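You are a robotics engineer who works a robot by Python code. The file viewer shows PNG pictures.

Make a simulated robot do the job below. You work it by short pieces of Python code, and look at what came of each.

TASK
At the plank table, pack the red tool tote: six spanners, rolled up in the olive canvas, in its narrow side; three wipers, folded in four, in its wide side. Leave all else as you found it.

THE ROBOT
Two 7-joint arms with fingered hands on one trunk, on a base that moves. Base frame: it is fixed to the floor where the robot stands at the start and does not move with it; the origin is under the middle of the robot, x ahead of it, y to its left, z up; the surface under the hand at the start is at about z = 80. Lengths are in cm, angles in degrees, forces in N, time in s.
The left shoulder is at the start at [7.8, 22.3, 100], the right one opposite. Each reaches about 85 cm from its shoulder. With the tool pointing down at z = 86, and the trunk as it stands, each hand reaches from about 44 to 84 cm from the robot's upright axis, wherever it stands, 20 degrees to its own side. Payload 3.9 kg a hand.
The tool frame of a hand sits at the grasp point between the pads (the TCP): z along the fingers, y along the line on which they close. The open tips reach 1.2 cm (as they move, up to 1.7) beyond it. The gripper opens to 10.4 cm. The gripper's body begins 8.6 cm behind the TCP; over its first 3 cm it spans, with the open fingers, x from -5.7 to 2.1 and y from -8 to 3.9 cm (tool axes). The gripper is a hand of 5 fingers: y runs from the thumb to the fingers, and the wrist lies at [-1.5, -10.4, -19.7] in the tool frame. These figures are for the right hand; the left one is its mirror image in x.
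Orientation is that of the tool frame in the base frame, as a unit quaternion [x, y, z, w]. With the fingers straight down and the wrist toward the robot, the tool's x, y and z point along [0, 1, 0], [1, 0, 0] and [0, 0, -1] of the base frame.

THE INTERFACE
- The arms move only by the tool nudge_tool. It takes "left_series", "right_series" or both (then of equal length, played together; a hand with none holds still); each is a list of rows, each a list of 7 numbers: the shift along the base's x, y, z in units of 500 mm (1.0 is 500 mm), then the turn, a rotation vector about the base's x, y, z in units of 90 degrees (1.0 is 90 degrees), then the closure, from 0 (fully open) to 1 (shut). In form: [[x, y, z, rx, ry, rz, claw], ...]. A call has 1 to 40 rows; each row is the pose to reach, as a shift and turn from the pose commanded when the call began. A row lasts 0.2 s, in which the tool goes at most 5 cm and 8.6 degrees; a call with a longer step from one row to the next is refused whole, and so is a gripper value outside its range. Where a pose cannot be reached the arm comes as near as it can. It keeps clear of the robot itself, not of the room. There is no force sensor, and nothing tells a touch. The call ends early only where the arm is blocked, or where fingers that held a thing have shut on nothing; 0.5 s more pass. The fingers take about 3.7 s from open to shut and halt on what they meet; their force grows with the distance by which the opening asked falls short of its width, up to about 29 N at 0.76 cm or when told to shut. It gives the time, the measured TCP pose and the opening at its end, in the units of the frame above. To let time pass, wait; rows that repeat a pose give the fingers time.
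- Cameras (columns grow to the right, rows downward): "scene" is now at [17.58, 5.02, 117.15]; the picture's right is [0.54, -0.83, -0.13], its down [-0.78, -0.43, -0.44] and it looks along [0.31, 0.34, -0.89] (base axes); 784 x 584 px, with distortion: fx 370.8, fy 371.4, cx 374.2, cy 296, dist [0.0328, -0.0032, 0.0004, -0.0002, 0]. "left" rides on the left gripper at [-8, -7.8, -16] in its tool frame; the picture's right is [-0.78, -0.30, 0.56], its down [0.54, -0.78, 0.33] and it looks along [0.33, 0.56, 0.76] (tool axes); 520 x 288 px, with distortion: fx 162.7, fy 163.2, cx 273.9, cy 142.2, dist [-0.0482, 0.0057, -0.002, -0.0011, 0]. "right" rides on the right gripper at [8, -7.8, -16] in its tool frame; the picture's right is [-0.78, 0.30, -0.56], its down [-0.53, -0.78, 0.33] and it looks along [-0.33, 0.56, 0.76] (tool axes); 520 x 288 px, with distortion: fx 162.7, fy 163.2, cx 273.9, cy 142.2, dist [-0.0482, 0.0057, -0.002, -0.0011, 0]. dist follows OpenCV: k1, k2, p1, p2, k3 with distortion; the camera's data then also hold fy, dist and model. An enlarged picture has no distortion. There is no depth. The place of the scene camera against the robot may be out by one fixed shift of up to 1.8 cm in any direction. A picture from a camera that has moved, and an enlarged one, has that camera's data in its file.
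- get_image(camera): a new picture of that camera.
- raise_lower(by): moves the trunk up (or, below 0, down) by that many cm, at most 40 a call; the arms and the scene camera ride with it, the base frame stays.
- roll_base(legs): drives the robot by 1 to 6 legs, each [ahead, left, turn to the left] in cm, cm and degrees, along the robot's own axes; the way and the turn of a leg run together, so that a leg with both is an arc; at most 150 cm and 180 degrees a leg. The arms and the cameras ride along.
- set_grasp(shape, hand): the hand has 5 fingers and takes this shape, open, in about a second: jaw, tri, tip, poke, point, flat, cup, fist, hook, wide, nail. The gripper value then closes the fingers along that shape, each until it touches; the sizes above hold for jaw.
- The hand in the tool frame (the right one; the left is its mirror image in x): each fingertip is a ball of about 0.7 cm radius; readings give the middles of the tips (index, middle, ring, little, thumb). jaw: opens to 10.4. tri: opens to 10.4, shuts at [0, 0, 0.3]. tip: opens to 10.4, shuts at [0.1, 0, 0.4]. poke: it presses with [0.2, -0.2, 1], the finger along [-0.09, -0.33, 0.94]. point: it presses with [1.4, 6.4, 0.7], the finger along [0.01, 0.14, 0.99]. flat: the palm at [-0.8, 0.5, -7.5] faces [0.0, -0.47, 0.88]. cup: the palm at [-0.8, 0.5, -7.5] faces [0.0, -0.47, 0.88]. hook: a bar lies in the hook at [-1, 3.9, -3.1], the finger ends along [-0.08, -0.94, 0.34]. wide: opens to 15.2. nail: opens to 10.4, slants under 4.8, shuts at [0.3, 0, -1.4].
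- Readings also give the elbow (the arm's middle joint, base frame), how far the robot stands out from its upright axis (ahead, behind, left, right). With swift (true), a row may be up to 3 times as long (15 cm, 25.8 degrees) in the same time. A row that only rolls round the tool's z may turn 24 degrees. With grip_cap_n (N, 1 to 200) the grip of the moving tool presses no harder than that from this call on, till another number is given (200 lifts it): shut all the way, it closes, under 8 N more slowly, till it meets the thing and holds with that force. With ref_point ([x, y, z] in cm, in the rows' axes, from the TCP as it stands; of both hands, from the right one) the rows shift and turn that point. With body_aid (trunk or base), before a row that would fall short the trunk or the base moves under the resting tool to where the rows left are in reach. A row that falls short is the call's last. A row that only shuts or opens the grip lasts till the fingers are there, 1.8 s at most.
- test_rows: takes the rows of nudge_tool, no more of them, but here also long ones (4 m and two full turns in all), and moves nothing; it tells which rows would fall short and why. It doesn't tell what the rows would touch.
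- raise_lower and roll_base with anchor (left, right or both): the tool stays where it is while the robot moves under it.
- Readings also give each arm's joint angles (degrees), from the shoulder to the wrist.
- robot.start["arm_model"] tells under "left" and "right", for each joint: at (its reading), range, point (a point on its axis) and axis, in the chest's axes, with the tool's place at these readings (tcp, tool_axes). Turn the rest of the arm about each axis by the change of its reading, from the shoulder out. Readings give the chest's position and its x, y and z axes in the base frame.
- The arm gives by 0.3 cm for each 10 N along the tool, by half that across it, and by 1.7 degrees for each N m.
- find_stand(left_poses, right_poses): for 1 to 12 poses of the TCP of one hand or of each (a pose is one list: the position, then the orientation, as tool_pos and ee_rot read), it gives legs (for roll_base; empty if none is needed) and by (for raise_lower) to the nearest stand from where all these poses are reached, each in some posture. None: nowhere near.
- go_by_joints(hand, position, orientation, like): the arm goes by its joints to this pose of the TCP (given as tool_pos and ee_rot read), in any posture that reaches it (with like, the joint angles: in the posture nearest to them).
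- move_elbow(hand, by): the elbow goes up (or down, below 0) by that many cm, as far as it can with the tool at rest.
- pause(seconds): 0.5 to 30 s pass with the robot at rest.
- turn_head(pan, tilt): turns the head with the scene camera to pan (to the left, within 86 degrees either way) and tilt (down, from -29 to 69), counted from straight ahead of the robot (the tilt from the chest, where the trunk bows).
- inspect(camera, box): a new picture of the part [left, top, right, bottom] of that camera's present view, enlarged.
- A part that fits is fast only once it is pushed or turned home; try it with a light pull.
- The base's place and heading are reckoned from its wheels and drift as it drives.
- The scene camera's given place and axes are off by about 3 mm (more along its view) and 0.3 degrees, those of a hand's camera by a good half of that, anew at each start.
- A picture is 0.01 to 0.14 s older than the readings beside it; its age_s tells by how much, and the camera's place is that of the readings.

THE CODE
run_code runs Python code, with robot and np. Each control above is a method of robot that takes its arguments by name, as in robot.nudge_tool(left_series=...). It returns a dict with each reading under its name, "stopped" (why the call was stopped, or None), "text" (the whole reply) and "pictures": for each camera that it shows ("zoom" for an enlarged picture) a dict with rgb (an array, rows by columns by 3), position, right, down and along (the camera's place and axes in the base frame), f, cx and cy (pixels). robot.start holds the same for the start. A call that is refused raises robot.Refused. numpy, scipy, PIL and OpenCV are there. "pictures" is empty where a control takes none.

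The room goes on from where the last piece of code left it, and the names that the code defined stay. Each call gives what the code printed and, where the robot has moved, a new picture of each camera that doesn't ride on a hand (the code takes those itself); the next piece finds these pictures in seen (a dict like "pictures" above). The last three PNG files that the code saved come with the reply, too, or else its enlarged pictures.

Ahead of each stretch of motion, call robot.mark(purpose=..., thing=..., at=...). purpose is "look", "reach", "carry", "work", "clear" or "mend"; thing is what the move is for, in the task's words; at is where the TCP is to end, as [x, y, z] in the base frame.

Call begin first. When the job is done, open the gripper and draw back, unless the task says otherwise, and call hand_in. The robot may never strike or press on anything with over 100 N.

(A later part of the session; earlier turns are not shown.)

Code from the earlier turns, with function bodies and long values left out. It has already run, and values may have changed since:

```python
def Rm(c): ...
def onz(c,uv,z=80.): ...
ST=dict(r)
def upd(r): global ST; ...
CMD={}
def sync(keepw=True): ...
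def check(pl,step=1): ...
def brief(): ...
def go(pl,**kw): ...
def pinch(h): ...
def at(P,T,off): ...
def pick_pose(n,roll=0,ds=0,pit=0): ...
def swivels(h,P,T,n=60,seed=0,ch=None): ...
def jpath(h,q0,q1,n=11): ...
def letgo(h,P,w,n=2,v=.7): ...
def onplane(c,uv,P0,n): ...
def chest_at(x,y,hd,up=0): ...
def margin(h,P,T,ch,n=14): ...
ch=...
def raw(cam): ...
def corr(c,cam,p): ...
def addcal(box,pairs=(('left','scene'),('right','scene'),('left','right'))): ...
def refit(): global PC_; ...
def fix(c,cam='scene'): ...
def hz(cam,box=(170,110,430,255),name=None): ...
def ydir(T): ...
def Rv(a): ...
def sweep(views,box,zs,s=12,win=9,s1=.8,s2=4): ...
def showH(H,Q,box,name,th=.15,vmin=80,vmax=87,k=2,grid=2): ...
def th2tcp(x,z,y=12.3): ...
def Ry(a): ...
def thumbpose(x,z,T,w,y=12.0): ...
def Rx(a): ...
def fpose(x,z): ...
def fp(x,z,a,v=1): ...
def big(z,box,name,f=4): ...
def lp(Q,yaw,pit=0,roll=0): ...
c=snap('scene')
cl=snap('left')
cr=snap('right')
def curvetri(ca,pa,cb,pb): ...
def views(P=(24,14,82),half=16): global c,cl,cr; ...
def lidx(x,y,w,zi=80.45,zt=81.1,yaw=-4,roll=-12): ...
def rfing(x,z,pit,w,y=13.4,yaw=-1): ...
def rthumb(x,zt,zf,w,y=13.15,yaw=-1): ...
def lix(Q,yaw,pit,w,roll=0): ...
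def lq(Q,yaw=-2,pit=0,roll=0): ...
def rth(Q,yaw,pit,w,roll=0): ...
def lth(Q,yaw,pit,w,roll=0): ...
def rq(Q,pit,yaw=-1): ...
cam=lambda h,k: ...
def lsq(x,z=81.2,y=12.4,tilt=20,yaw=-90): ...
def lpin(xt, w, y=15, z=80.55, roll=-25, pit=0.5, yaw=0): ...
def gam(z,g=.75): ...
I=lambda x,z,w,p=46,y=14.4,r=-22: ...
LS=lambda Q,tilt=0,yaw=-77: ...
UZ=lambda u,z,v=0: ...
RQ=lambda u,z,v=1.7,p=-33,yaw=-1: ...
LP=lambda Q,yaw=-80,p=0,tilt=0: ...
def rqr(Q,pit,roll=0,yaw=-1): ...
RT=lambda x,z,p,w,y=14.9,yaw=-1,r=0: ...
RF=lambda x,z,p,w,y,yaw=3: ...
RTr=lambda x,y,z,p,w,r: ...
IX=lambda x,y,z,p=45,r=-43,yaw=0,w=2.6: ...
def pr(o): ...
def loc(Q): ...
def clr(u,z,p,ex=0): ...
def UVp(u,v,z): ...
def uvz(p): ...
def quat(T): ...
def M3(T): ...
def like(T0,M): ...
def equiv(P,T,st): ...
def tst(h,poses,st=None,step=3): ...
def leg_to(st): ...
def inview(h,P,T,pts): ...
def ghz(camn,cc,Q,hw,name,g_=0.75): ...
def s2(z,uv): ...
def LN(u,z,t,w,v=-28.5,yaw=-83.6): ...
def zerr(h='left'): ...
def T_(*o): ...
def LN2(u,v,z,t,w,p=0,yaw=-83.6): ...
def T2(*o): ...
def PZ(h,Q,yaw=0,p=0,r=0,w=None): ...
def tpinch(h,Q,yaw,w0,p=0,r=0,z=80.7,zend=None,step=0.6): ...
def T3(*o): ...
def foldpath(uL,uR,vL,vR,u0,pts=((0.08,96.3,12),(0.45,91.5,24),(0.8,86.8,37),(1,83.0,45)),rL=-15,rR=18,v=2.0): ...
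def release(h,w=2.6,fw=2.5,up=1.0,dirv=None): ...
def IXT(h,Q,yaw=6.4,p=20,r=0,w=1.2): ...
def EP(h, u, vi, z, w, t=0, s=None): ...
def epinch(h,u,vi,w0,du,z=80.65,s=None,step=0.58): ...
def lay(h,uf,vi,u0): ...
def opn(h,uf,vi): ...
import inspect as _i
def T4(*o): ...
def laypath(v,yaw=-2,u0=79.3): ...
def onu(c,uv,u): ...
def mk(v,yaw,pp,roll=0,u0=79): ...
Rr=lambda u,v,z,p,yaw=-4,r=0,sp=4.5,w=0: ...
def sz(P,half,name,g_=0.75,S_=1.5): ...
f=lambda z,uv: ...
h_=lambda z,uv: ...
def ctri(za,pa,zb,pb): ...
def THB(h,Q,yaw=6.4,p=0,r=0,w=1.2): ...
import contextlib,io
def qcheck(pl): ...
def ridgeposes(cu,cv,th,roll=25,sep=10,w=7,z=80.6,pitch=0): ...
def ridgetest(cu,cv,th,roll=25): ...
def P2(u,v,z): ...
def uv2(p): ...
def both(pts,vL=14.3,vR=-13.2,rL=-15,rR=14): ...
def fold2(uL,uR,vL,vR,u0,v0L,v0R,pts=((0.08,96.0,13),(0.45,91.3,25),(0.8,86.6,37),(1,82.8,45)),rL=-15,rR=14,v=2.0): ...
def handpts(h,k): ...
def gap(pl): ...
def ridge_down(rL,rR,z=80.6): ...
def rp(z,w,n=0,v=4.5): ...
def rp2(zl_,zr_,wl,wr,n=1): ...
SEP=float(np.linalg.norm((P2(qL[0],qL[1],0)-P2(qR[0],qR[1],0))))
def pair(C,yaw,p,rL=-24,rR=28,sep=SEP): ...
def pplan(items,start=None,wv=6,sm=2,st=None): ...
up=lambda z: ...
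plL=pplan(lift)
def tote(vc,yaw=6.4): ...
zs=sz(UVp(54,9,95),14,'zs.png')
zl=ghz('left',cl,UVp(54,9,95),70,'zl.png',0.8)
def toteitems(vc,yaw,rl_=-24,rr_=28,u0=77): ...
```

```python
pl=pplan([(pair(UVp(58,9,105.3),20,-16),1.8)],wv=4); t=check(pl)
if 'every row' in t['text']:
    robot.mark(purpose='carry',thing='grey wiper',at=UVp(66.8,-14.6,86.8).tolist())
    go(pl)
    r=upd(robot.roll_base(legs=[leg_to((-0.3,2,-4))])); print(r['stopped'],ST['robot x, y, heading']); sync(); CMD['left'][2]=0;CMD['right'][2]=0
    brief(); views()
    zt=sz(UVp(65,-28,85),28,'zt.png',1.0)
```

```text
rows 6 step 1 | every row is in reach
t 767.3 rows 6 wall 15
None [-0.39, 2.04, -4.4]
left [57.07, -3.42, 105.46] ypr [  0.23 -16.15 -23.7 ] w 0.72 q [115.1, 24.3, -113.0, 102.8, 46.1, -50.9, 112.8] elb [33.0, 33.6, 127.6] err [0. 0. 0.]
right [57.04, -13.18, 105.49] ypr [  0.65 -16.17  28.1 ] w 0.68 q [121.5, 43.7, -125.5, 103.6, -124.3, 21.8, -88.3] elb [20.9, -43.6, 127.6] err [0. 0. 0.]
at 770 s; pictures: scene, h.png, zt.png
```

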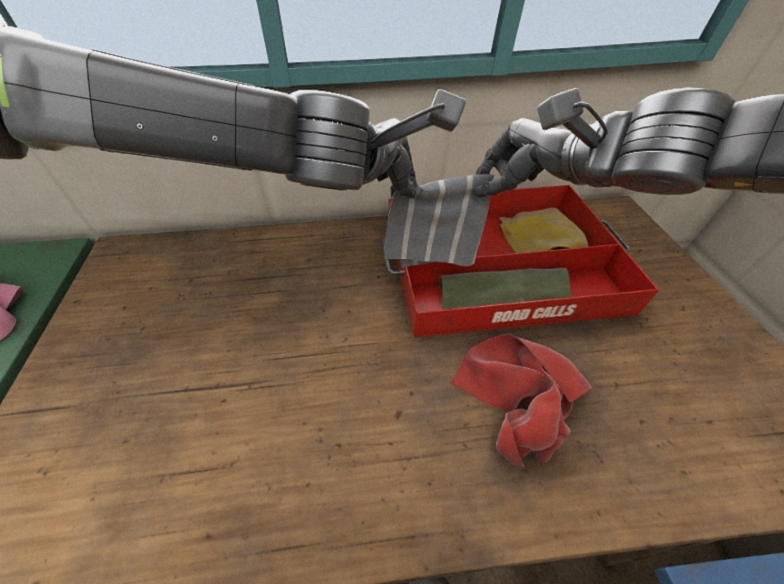

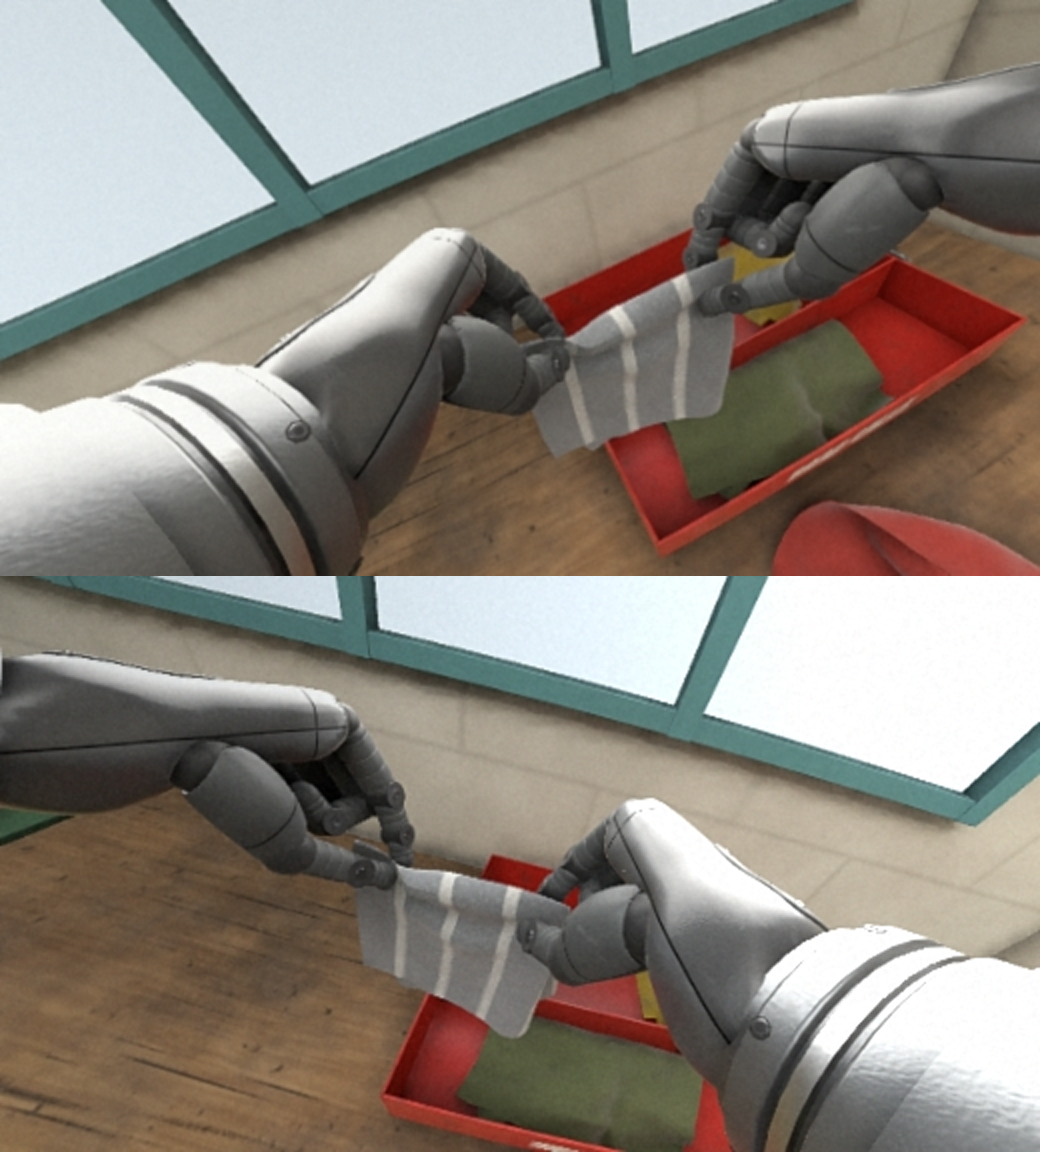

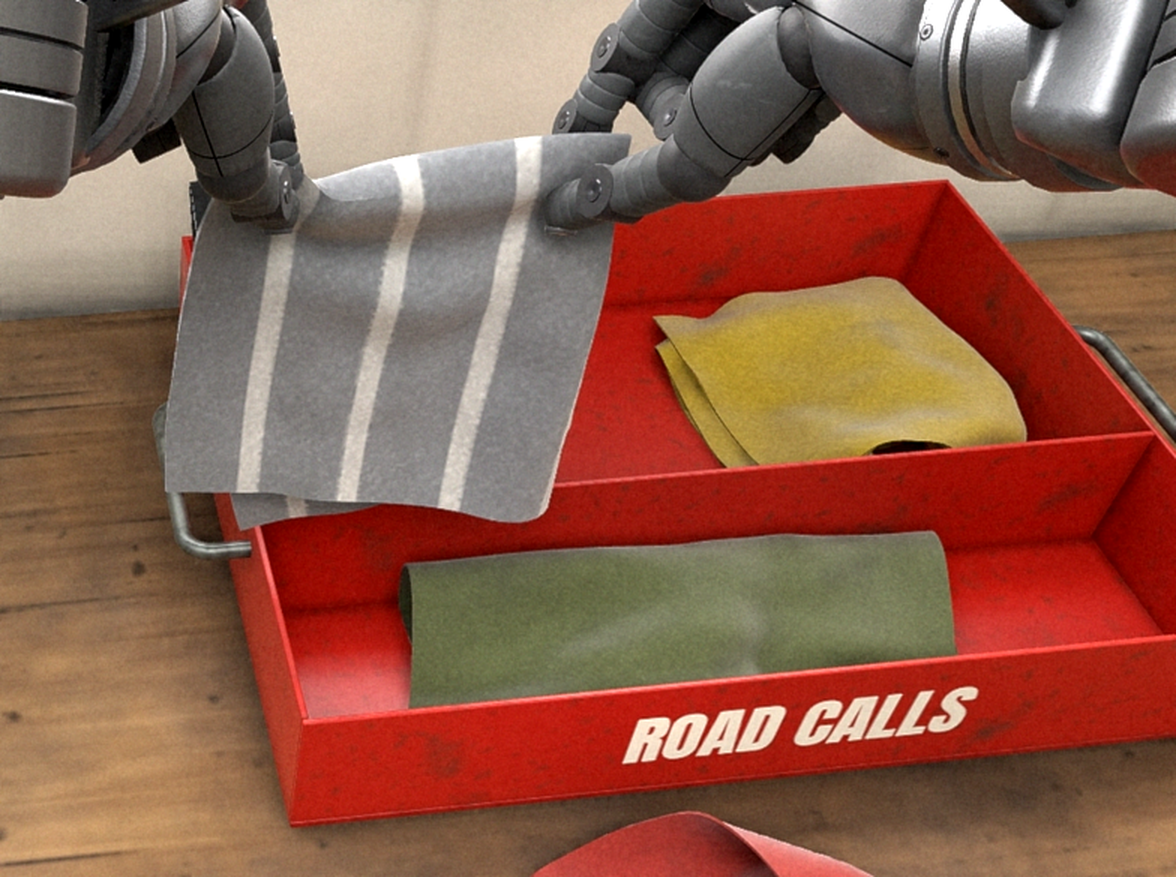

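```python
for n_,uv in dict(nl=(305,720),fl=(182,238),fr=(947,181),dr=(1153,433),dm=(555,485)).items(): print(n_,uvz(onz(zt,(uv[0]/1.5,uv[1]/1.5),86.8)))
print('right cam fl',uvz(onz(cr,(245.5,139.5),86.8)),'nl',uvz(onz(cr,(191,261.5),86.8)))
a,b=toteitems(-20.8,4); pl=pplan(a+b); print(qcheck(pl),min(gap(pl)))
```

```text
nl [ 48.51 -10.73  86.8 ]
fl [ 81.18 -10.57  86.8 ]
fr [ 81.24 -52.49  86.8 ]
dr [ 60.36 -52.31  86.8 ]
dm [ 60.33 -24.29  86.8 ]
right cam fl [ 80.92 -10.63  86.8 ] nl [ 48.1  -10.88  86.8 ]
OK 3.4
at 770 s; pictures: scene
```

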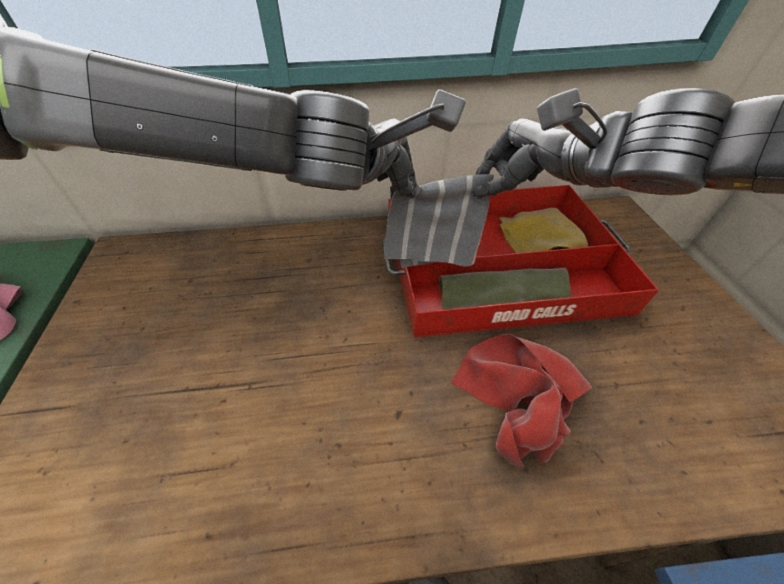

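```python
a,b=toteitems(-20.5,4); pl=pplan(a); t=check(pl)
if 'every row' in t['text']:
    go(pl); brief(); views()
    zs=sz(UVp(77,-20,88),16,'zs.png'); zl=ghz('left',cl,UVp(77,-20,88),80,'zl.png',0.8)
```

```text
rows 14 step 1 | every row is in reach
t 774.7 rows 14 wall 35
left [78.31, -7.01, 97.52] ypr [  3.92 -29.78 -23.76] w 0.72 q [90.9, -1.7, -113.7, 36.3, 32.6, -23.3, 104.9] elb [36.0, 18.7, 115.0] err [ 0.   -0.04  0.04]
right [79.1, -16.73, 97.42] ypr [  4.02 -29.98  28.03] w 0.68 q [85.4, 4.2, -144.2, 4.5, -142.1, -32.7, -56.8] elb [32.4, -24.2, 111.0] err [ 0.11 -0.08 -0.05]
at 776 s; pictures: scene, h.png, zs.png, zl.png
```

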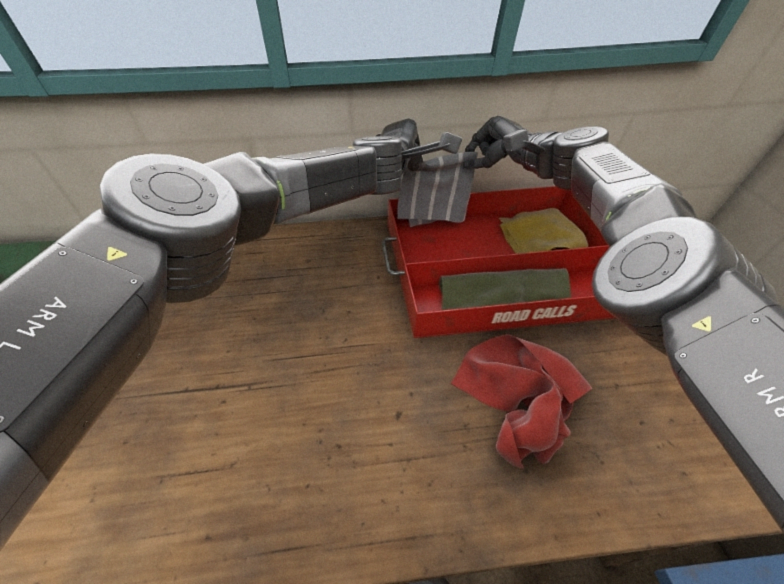

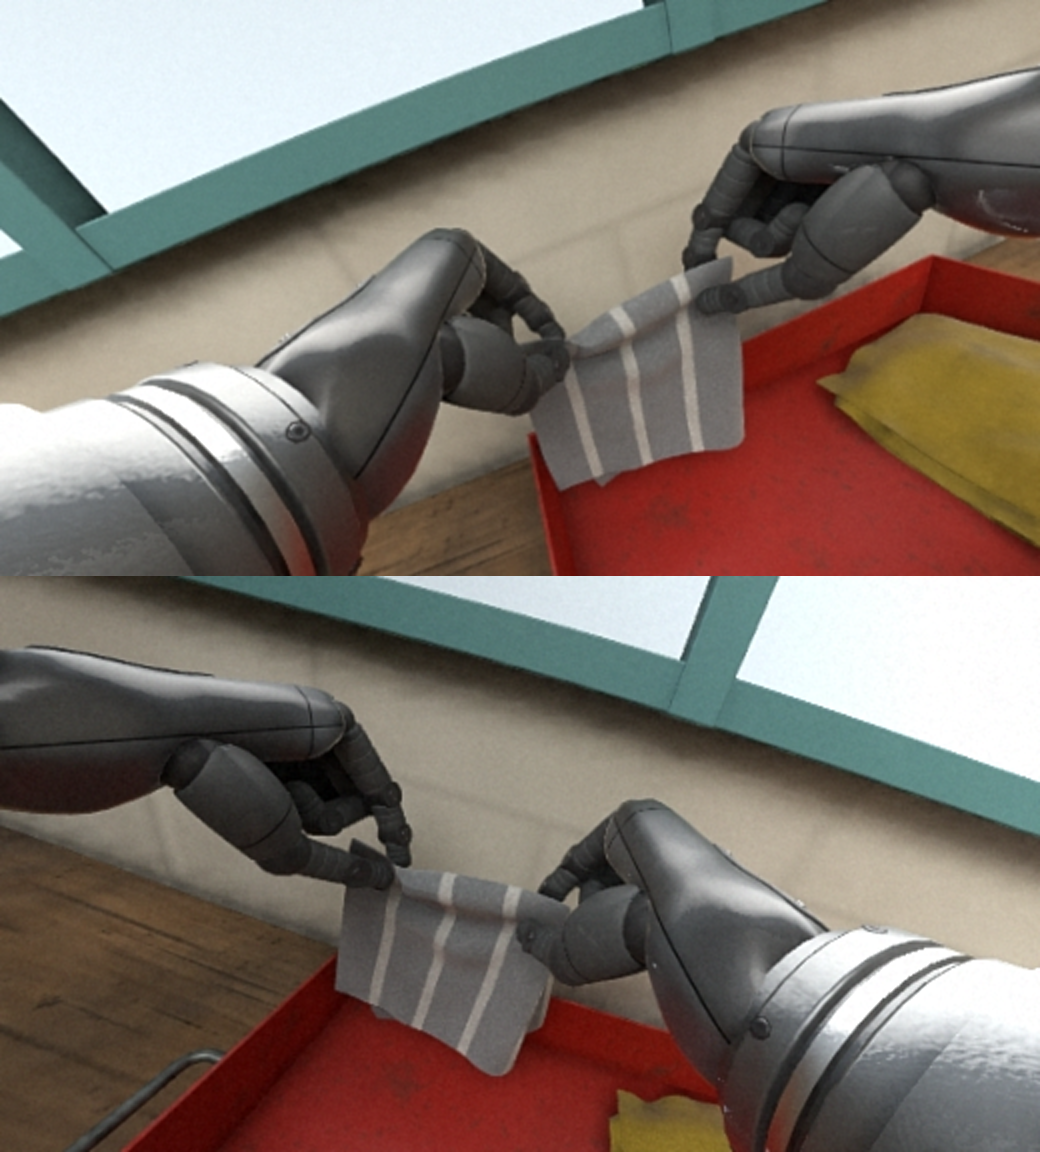

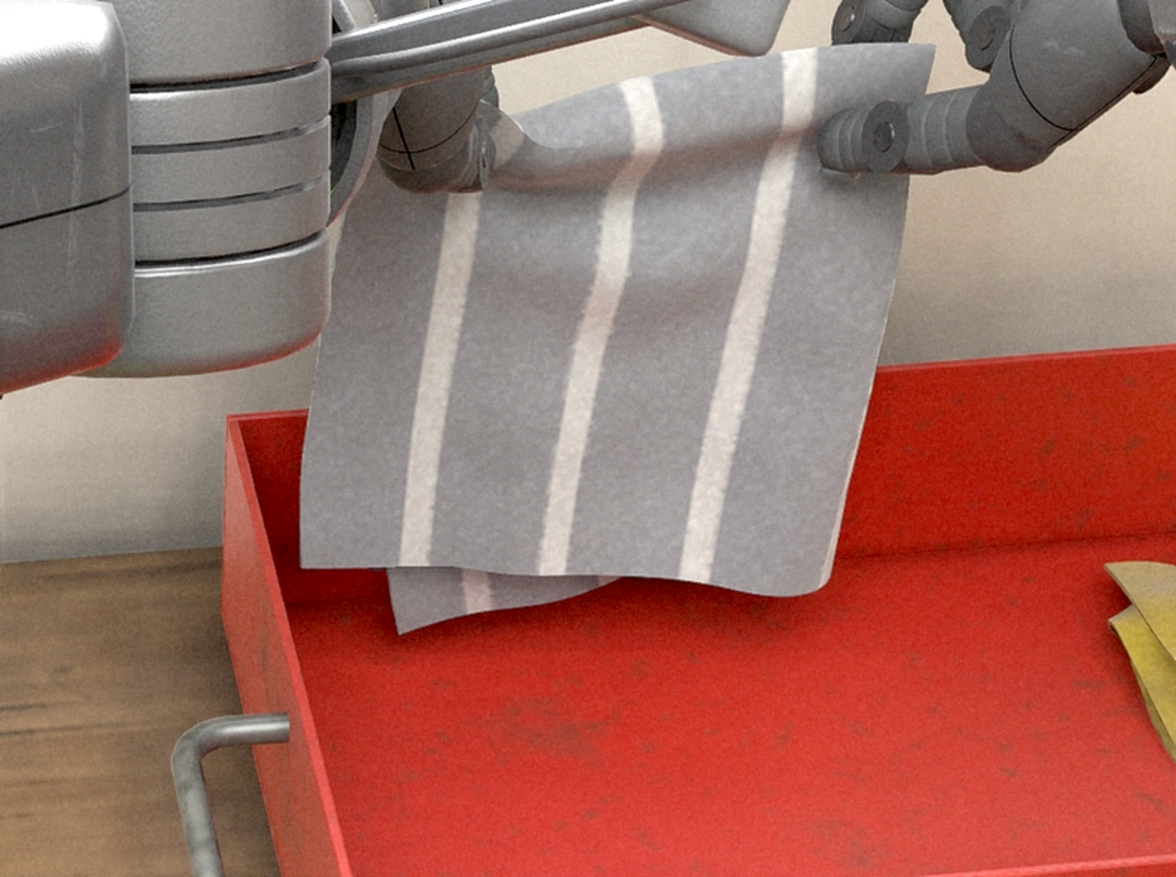

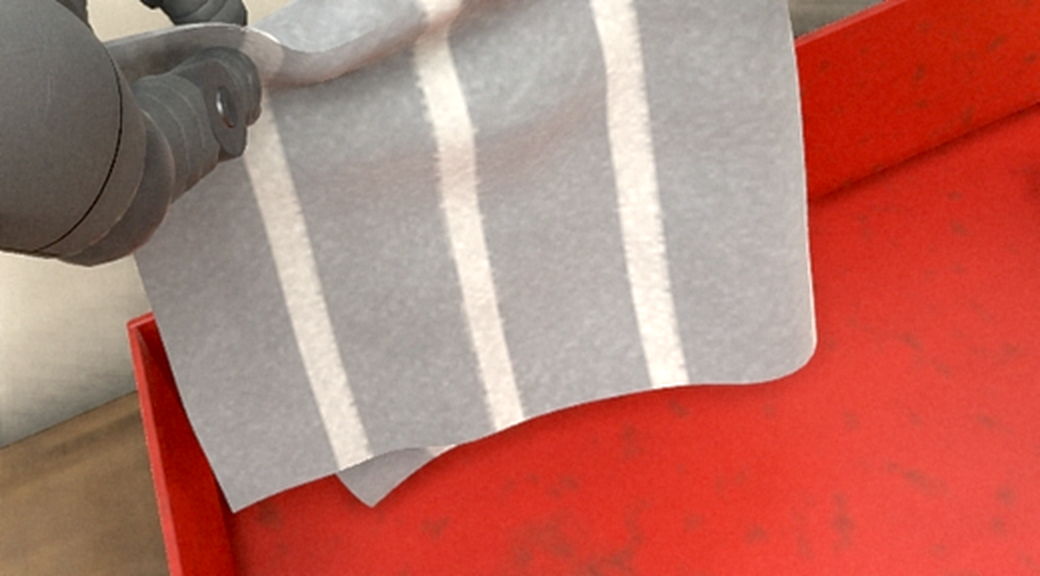

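```python
print('outer near-left',T3(f(zs,(300,567)),h_(zl,(234,513)),(cr,(168,207))))
print('inner near-left',T3(f(zs,(399,634)),h_(zl,(374,507))))
print('near right',T3(f(zs,(815,592)),h_(zl,(805,372))))
```

```text
outer near-left ([76.36, -11.95, 85.15], [0.02, 0.11, 0.12])
inner near-left ([76.82, -15.03, 82.14], [0.06, 0.06])
near right ([74.41, -25.82, 84.39], [0.19, 0.19])
at 776 s; pictures: none, as the robot has not moved
```

```python
P_=lambda u,z,p,v=-20.4:pair(UVp(u,v,z),4,p,-24,28)
for u1,p1 in ((77.3,-37),(76.8,-36),(76.4,-34)):
    b=[(P_(u1,94.6,p1),1.0),(P_(75.6,92.6,-34),1.0),(P_(72.4,90.8,-28),1.2),(P_(69.6,88.8,-20),1.2),(P_(67.8,86.9,-15),1.1)]
    pl=pplan(b,wv=4); q=qcheck(pl); print(u1,q)
    if q=='OK': break
if q=='OK':
    go(pl); brief(); views()
    zs=sz(UVp(71,-20,83),16,'zs.png'); zl=ghz('left',cl,UVp(72,-20,82),90,'zl.png',0.8)
```

```text
77.3 OK
t 779.9 rows 16 wall 34
left [69.26, -7.88, 87.22] ypr [  3.92 -15.21 -23.99] w 0.72 q [86.0, 5.6, -110.4, 56.9, 34.0, -34.6, 107.4] elb [36.1, 22.8, 112.2] err [0.03 0.01 0.01]
right [69.92, -17.72, 87.2] ypr [  3.76 -14.84  28.08] w 0.68 q [96.2, 20.2, -142.2, 51.3, -134.1, -15.3, -73.3] elb [30.6, -33.0, 117.0] err [ 0.01 -0.15  0.  ]
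at 780 s; pictures: scene, h.png, zs.png, zl.png
```

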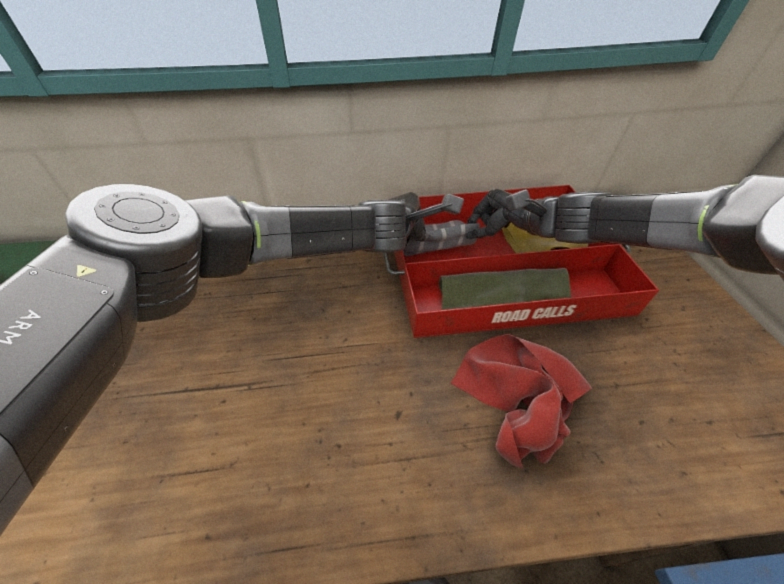

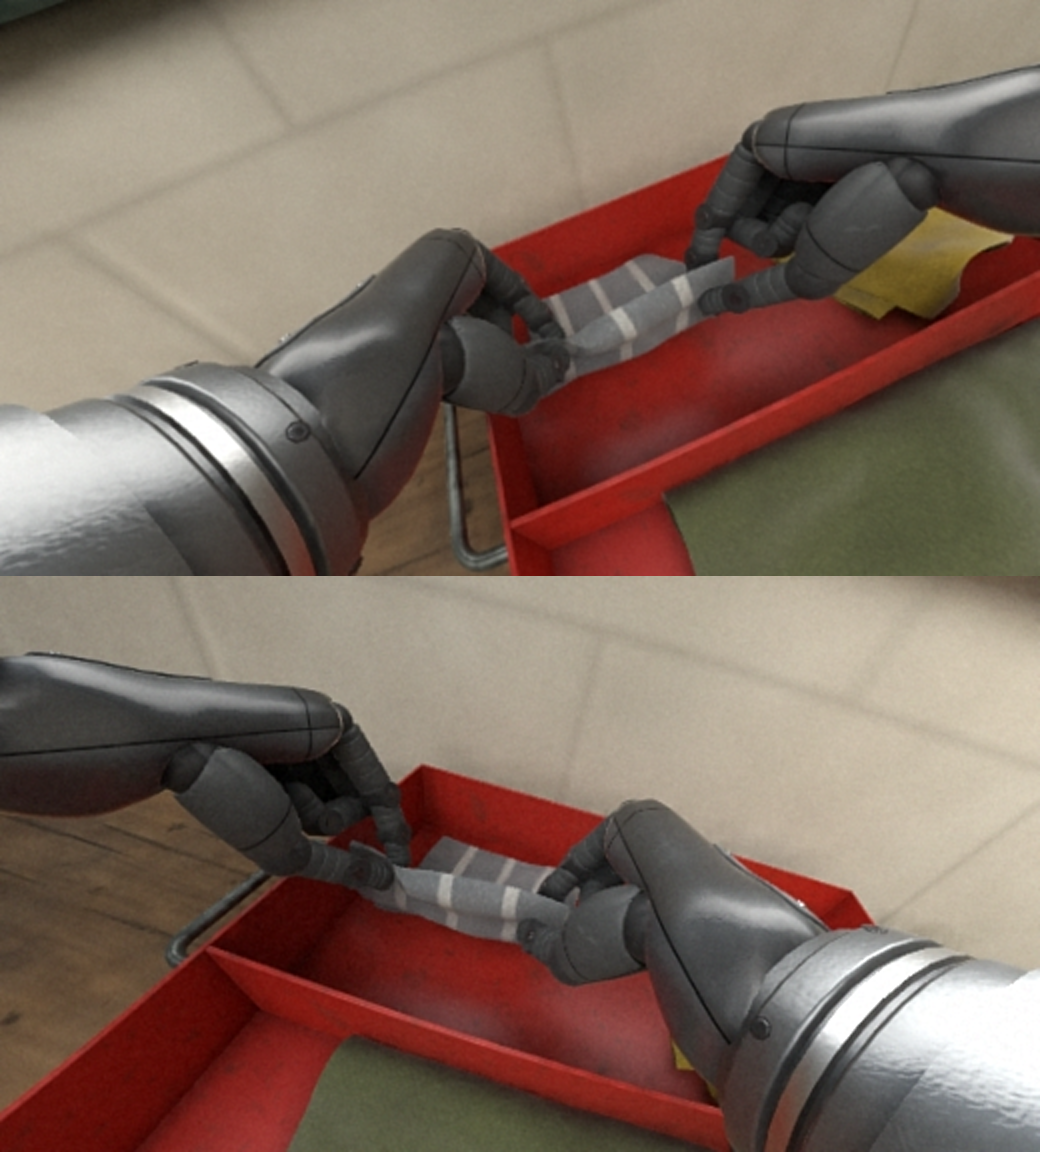

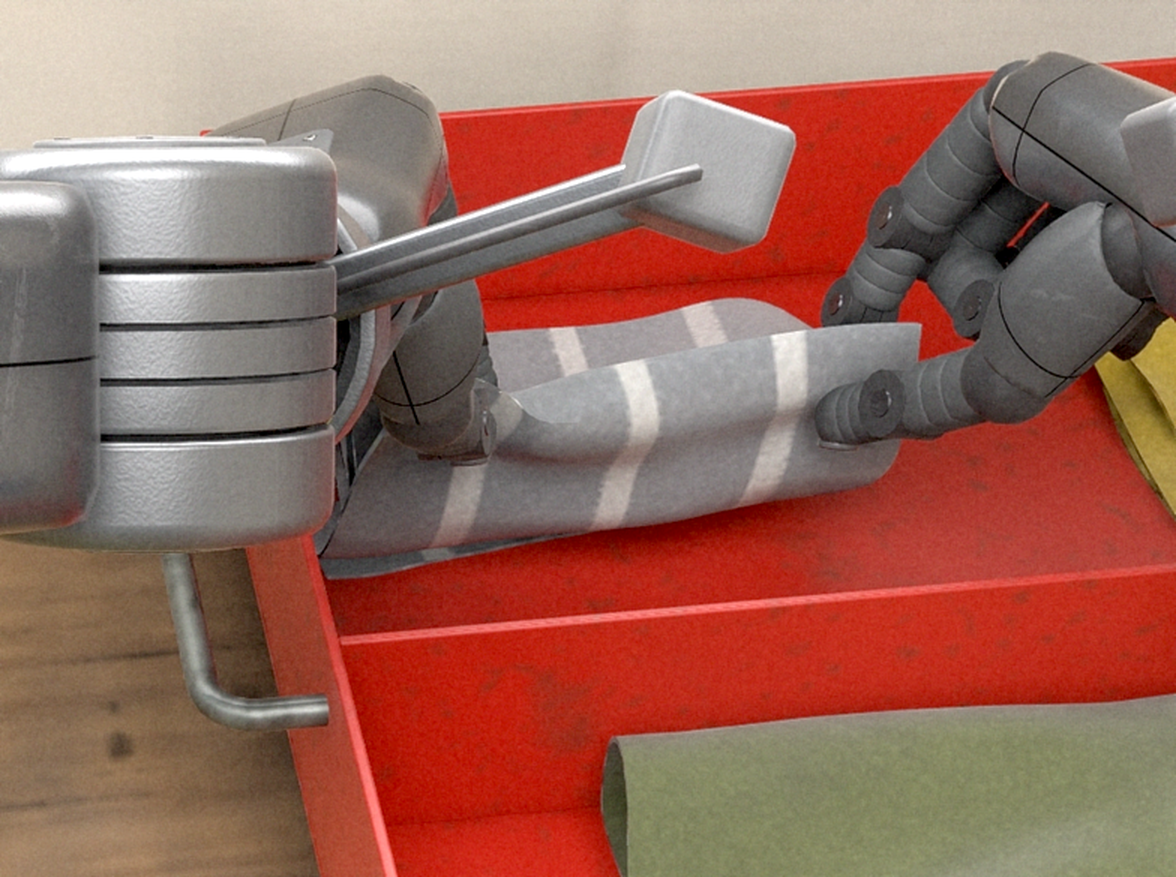

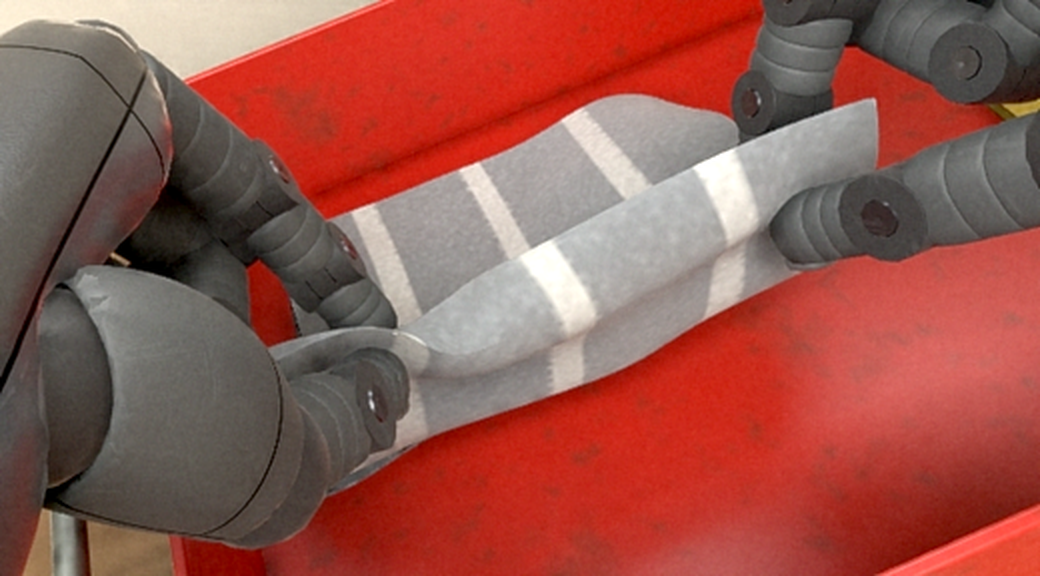

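```python
za=sz(UVp(69,-15,81),6,'za.png',0.6)
zl2=ghz('left',cl,UVp(69,-15,81),36,'zl2.png',0.7); zr2=ghz('right',cr,UVp(69,-16,81),45,'zr2.png',0.7)
```

```text
at 780 s; pictures: za.png, zl2.png, zr2.png
```

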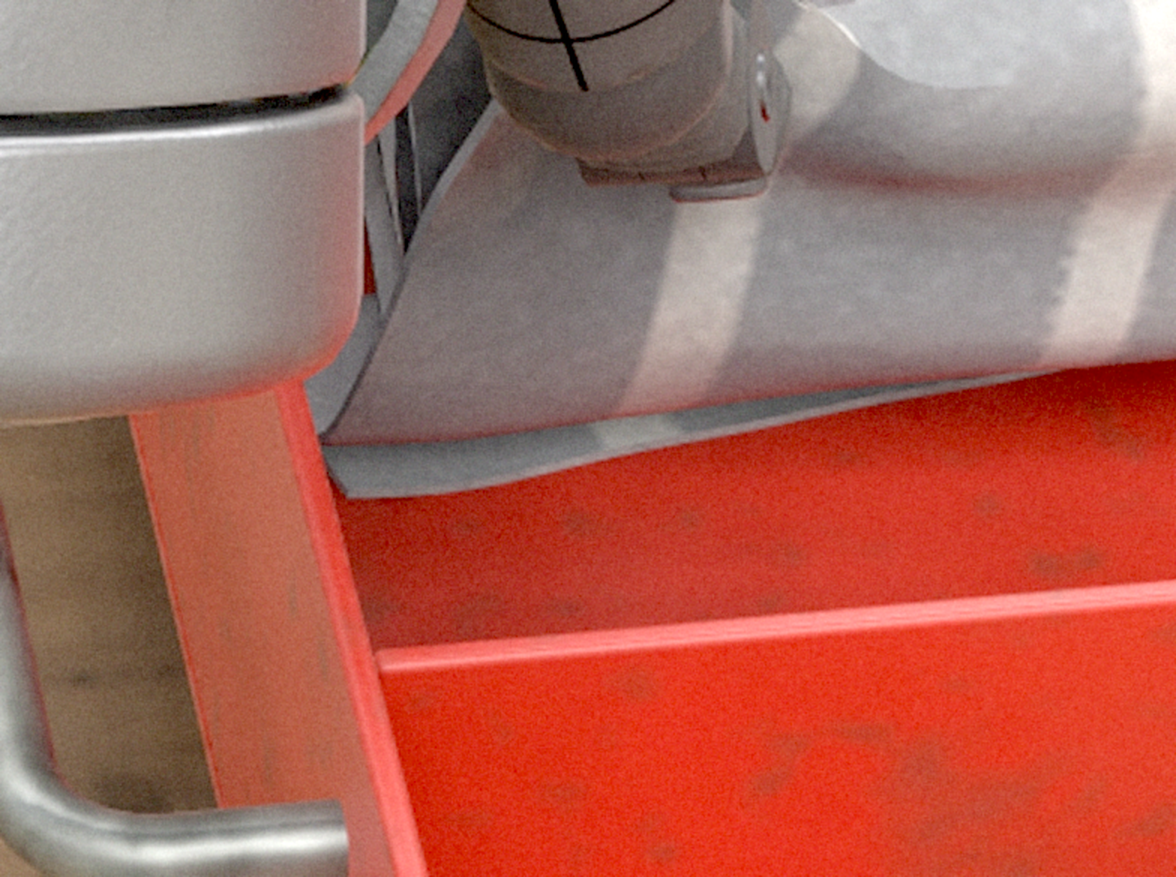

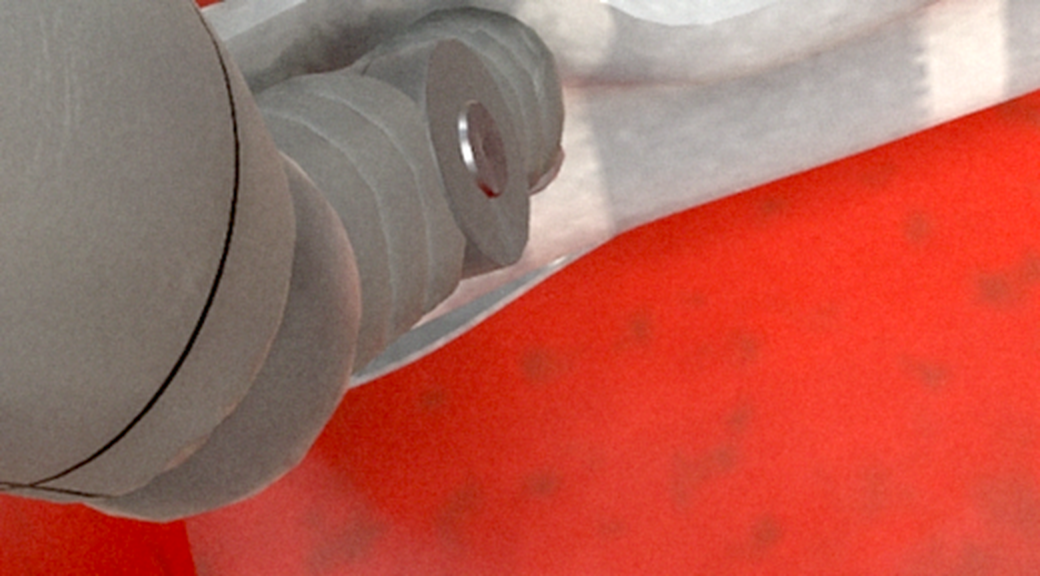

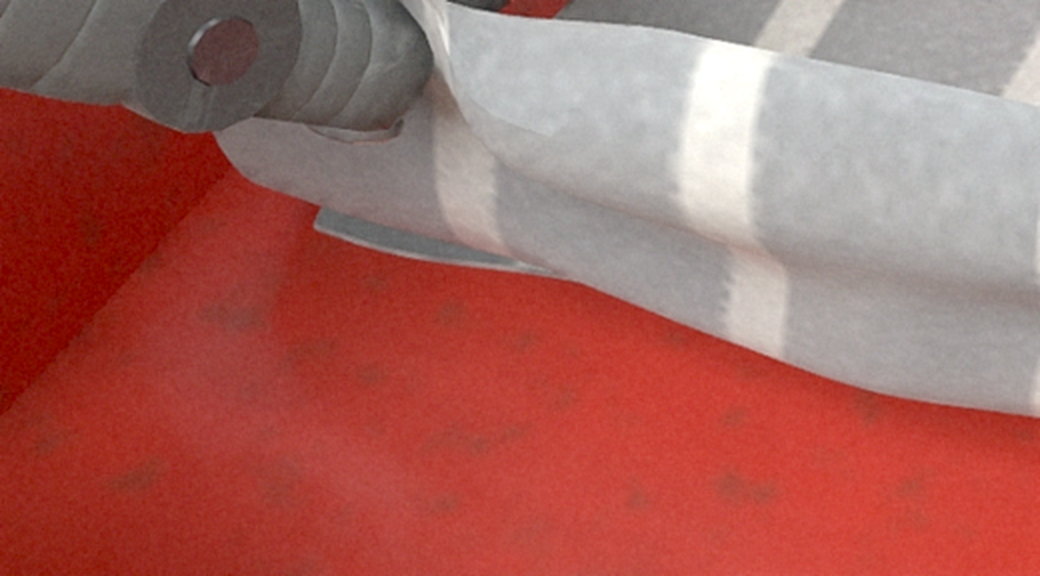

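```python
print('tucked corner',T3(f(za,(350,497)),h_(zr2,(315,228))))
print('far ends',uvz(onz(cr,(222,130),80.7)),uvz(onz(zl,(625/2,95/2),82)))
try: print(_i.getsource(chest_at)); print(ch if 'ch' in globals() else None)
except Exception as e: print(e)
print(ST['chest position'],ST['stands out'],ST['trunk travel left (down, up)'])
print('table front',[uvz(onz(c,uv,80)).tolist() for uv in ((450,574),(600,556),(780,532))])
for pp in (-30,-40,-50):
  for u0 in (78,79):
    pl=pplan([(P_(70,95.5,-20),2),(P_(u0,95.2,pp),2),(P_(u0,93,pp),1)],wv=6); print(pp,u0,qcheck(pl))
```

```text
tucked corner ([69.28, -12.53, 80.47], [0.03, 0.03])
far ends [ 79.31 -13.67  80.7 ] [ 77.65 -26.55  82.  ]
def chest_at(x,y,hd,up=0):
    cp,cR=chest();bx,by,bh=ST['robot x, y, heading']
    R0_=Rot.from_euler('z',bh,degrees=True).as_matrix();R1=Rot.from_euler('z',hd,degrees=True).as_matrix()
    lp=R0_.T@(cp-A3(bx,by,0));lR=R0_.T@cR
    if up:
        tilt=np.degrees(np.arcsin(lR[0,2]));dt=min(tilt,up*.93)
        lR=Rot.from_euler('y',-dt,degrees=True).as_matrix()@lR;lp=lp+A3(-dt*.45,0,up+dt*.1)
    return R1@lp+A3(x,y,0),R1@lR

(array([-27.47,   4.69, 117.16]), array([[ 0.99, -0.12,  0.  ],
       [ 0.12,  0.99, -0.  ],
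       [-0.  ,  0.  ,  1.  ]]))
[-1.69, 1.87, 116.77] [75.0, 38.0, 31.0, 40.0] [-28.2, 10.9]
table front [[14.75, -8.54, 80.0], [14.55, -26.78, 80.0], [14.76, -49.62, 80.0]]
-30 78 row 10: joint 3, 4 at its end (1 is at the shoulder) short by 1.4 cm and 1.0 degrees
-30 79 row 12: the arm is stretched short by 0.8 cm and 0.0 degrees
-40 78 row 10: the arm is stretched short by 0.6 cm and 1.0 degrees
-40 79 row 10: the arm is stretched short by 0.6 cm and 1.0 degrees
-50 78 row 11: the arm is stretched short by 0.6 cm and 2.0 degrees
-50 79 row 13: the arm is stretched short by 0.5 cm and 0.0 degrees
at 780 s; pictures: scene
```

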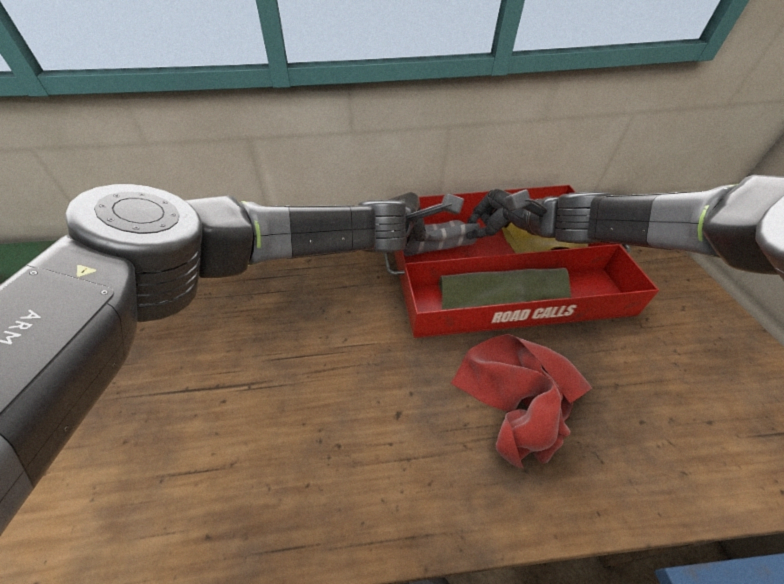

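```python
def pairT(u,vc,zR,p,tilt=0,yaw=4,rl_=-24,rr_=28):
    a=np.radians(yaw); lf=np.array([-np.sin(a),np.cos(a),0]); s=np.sqrt(SEP**2-tilt**2); C=UVp(u,vc,zR)
    return PZ('left',C+lf*s/2+up(tilt),yaw,p,rl_,0),PZ('right',C-lf*s/2,yaw,p,rr_,0)
pl=pplan([(pairT(69.5,-20.8,91.5,-20,0.4),1.7),(pairT(73,-22.8,96,-26,2.0),1.7)],wv=4); t=check(pl)
if 'every row' in t['text']:
    robot.mark(purpose='mend',thing='grey wiper',at=UVp(73,-18,97).tolist())
    go(pl)
    r=upd(robot.raise_lower(by=-7,anchor='both')); print(r['stopped'],ST['chest position'],ST['chest axes'][0]); sync(); CMD['left'][2]=0;CMD['right'][2]=0
    brief(); views()
    zs=sz(UVp(74,-22,88),16,'zs.png'); zl=ghz('left',cl,UVp(74,-22,88),80,'zl.png',0.8)
```

```text
rows 10 step 1 | every row is in reach
t 782.3 rows 10 wall 20
None [0.37, 1.71, 109.58] [0.9901, -0.0743, -0.1188]
left [74.59, -9.88, 98.43] ypr [  3.79 -25.97 -23.84] w 0.72 q [106.2, 4.5, -107.7, 58.5, 42.3, -39.5, 99.3] elb [38.1, 22.0, 114.0] err [0. 0. 0.]
right [75.26, -19.43, 96.41] ypr [  4.01 -26.01  28.07] w 0.68 q [115.5, 23.3, -142.6, 55.4, -136.5, -16.1, -70.3] elb [30.8, -34.7, 117.6] err [0. 0. 0.]
at 785 s; pictures: scene, h.png, zs.png, zl.png
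```

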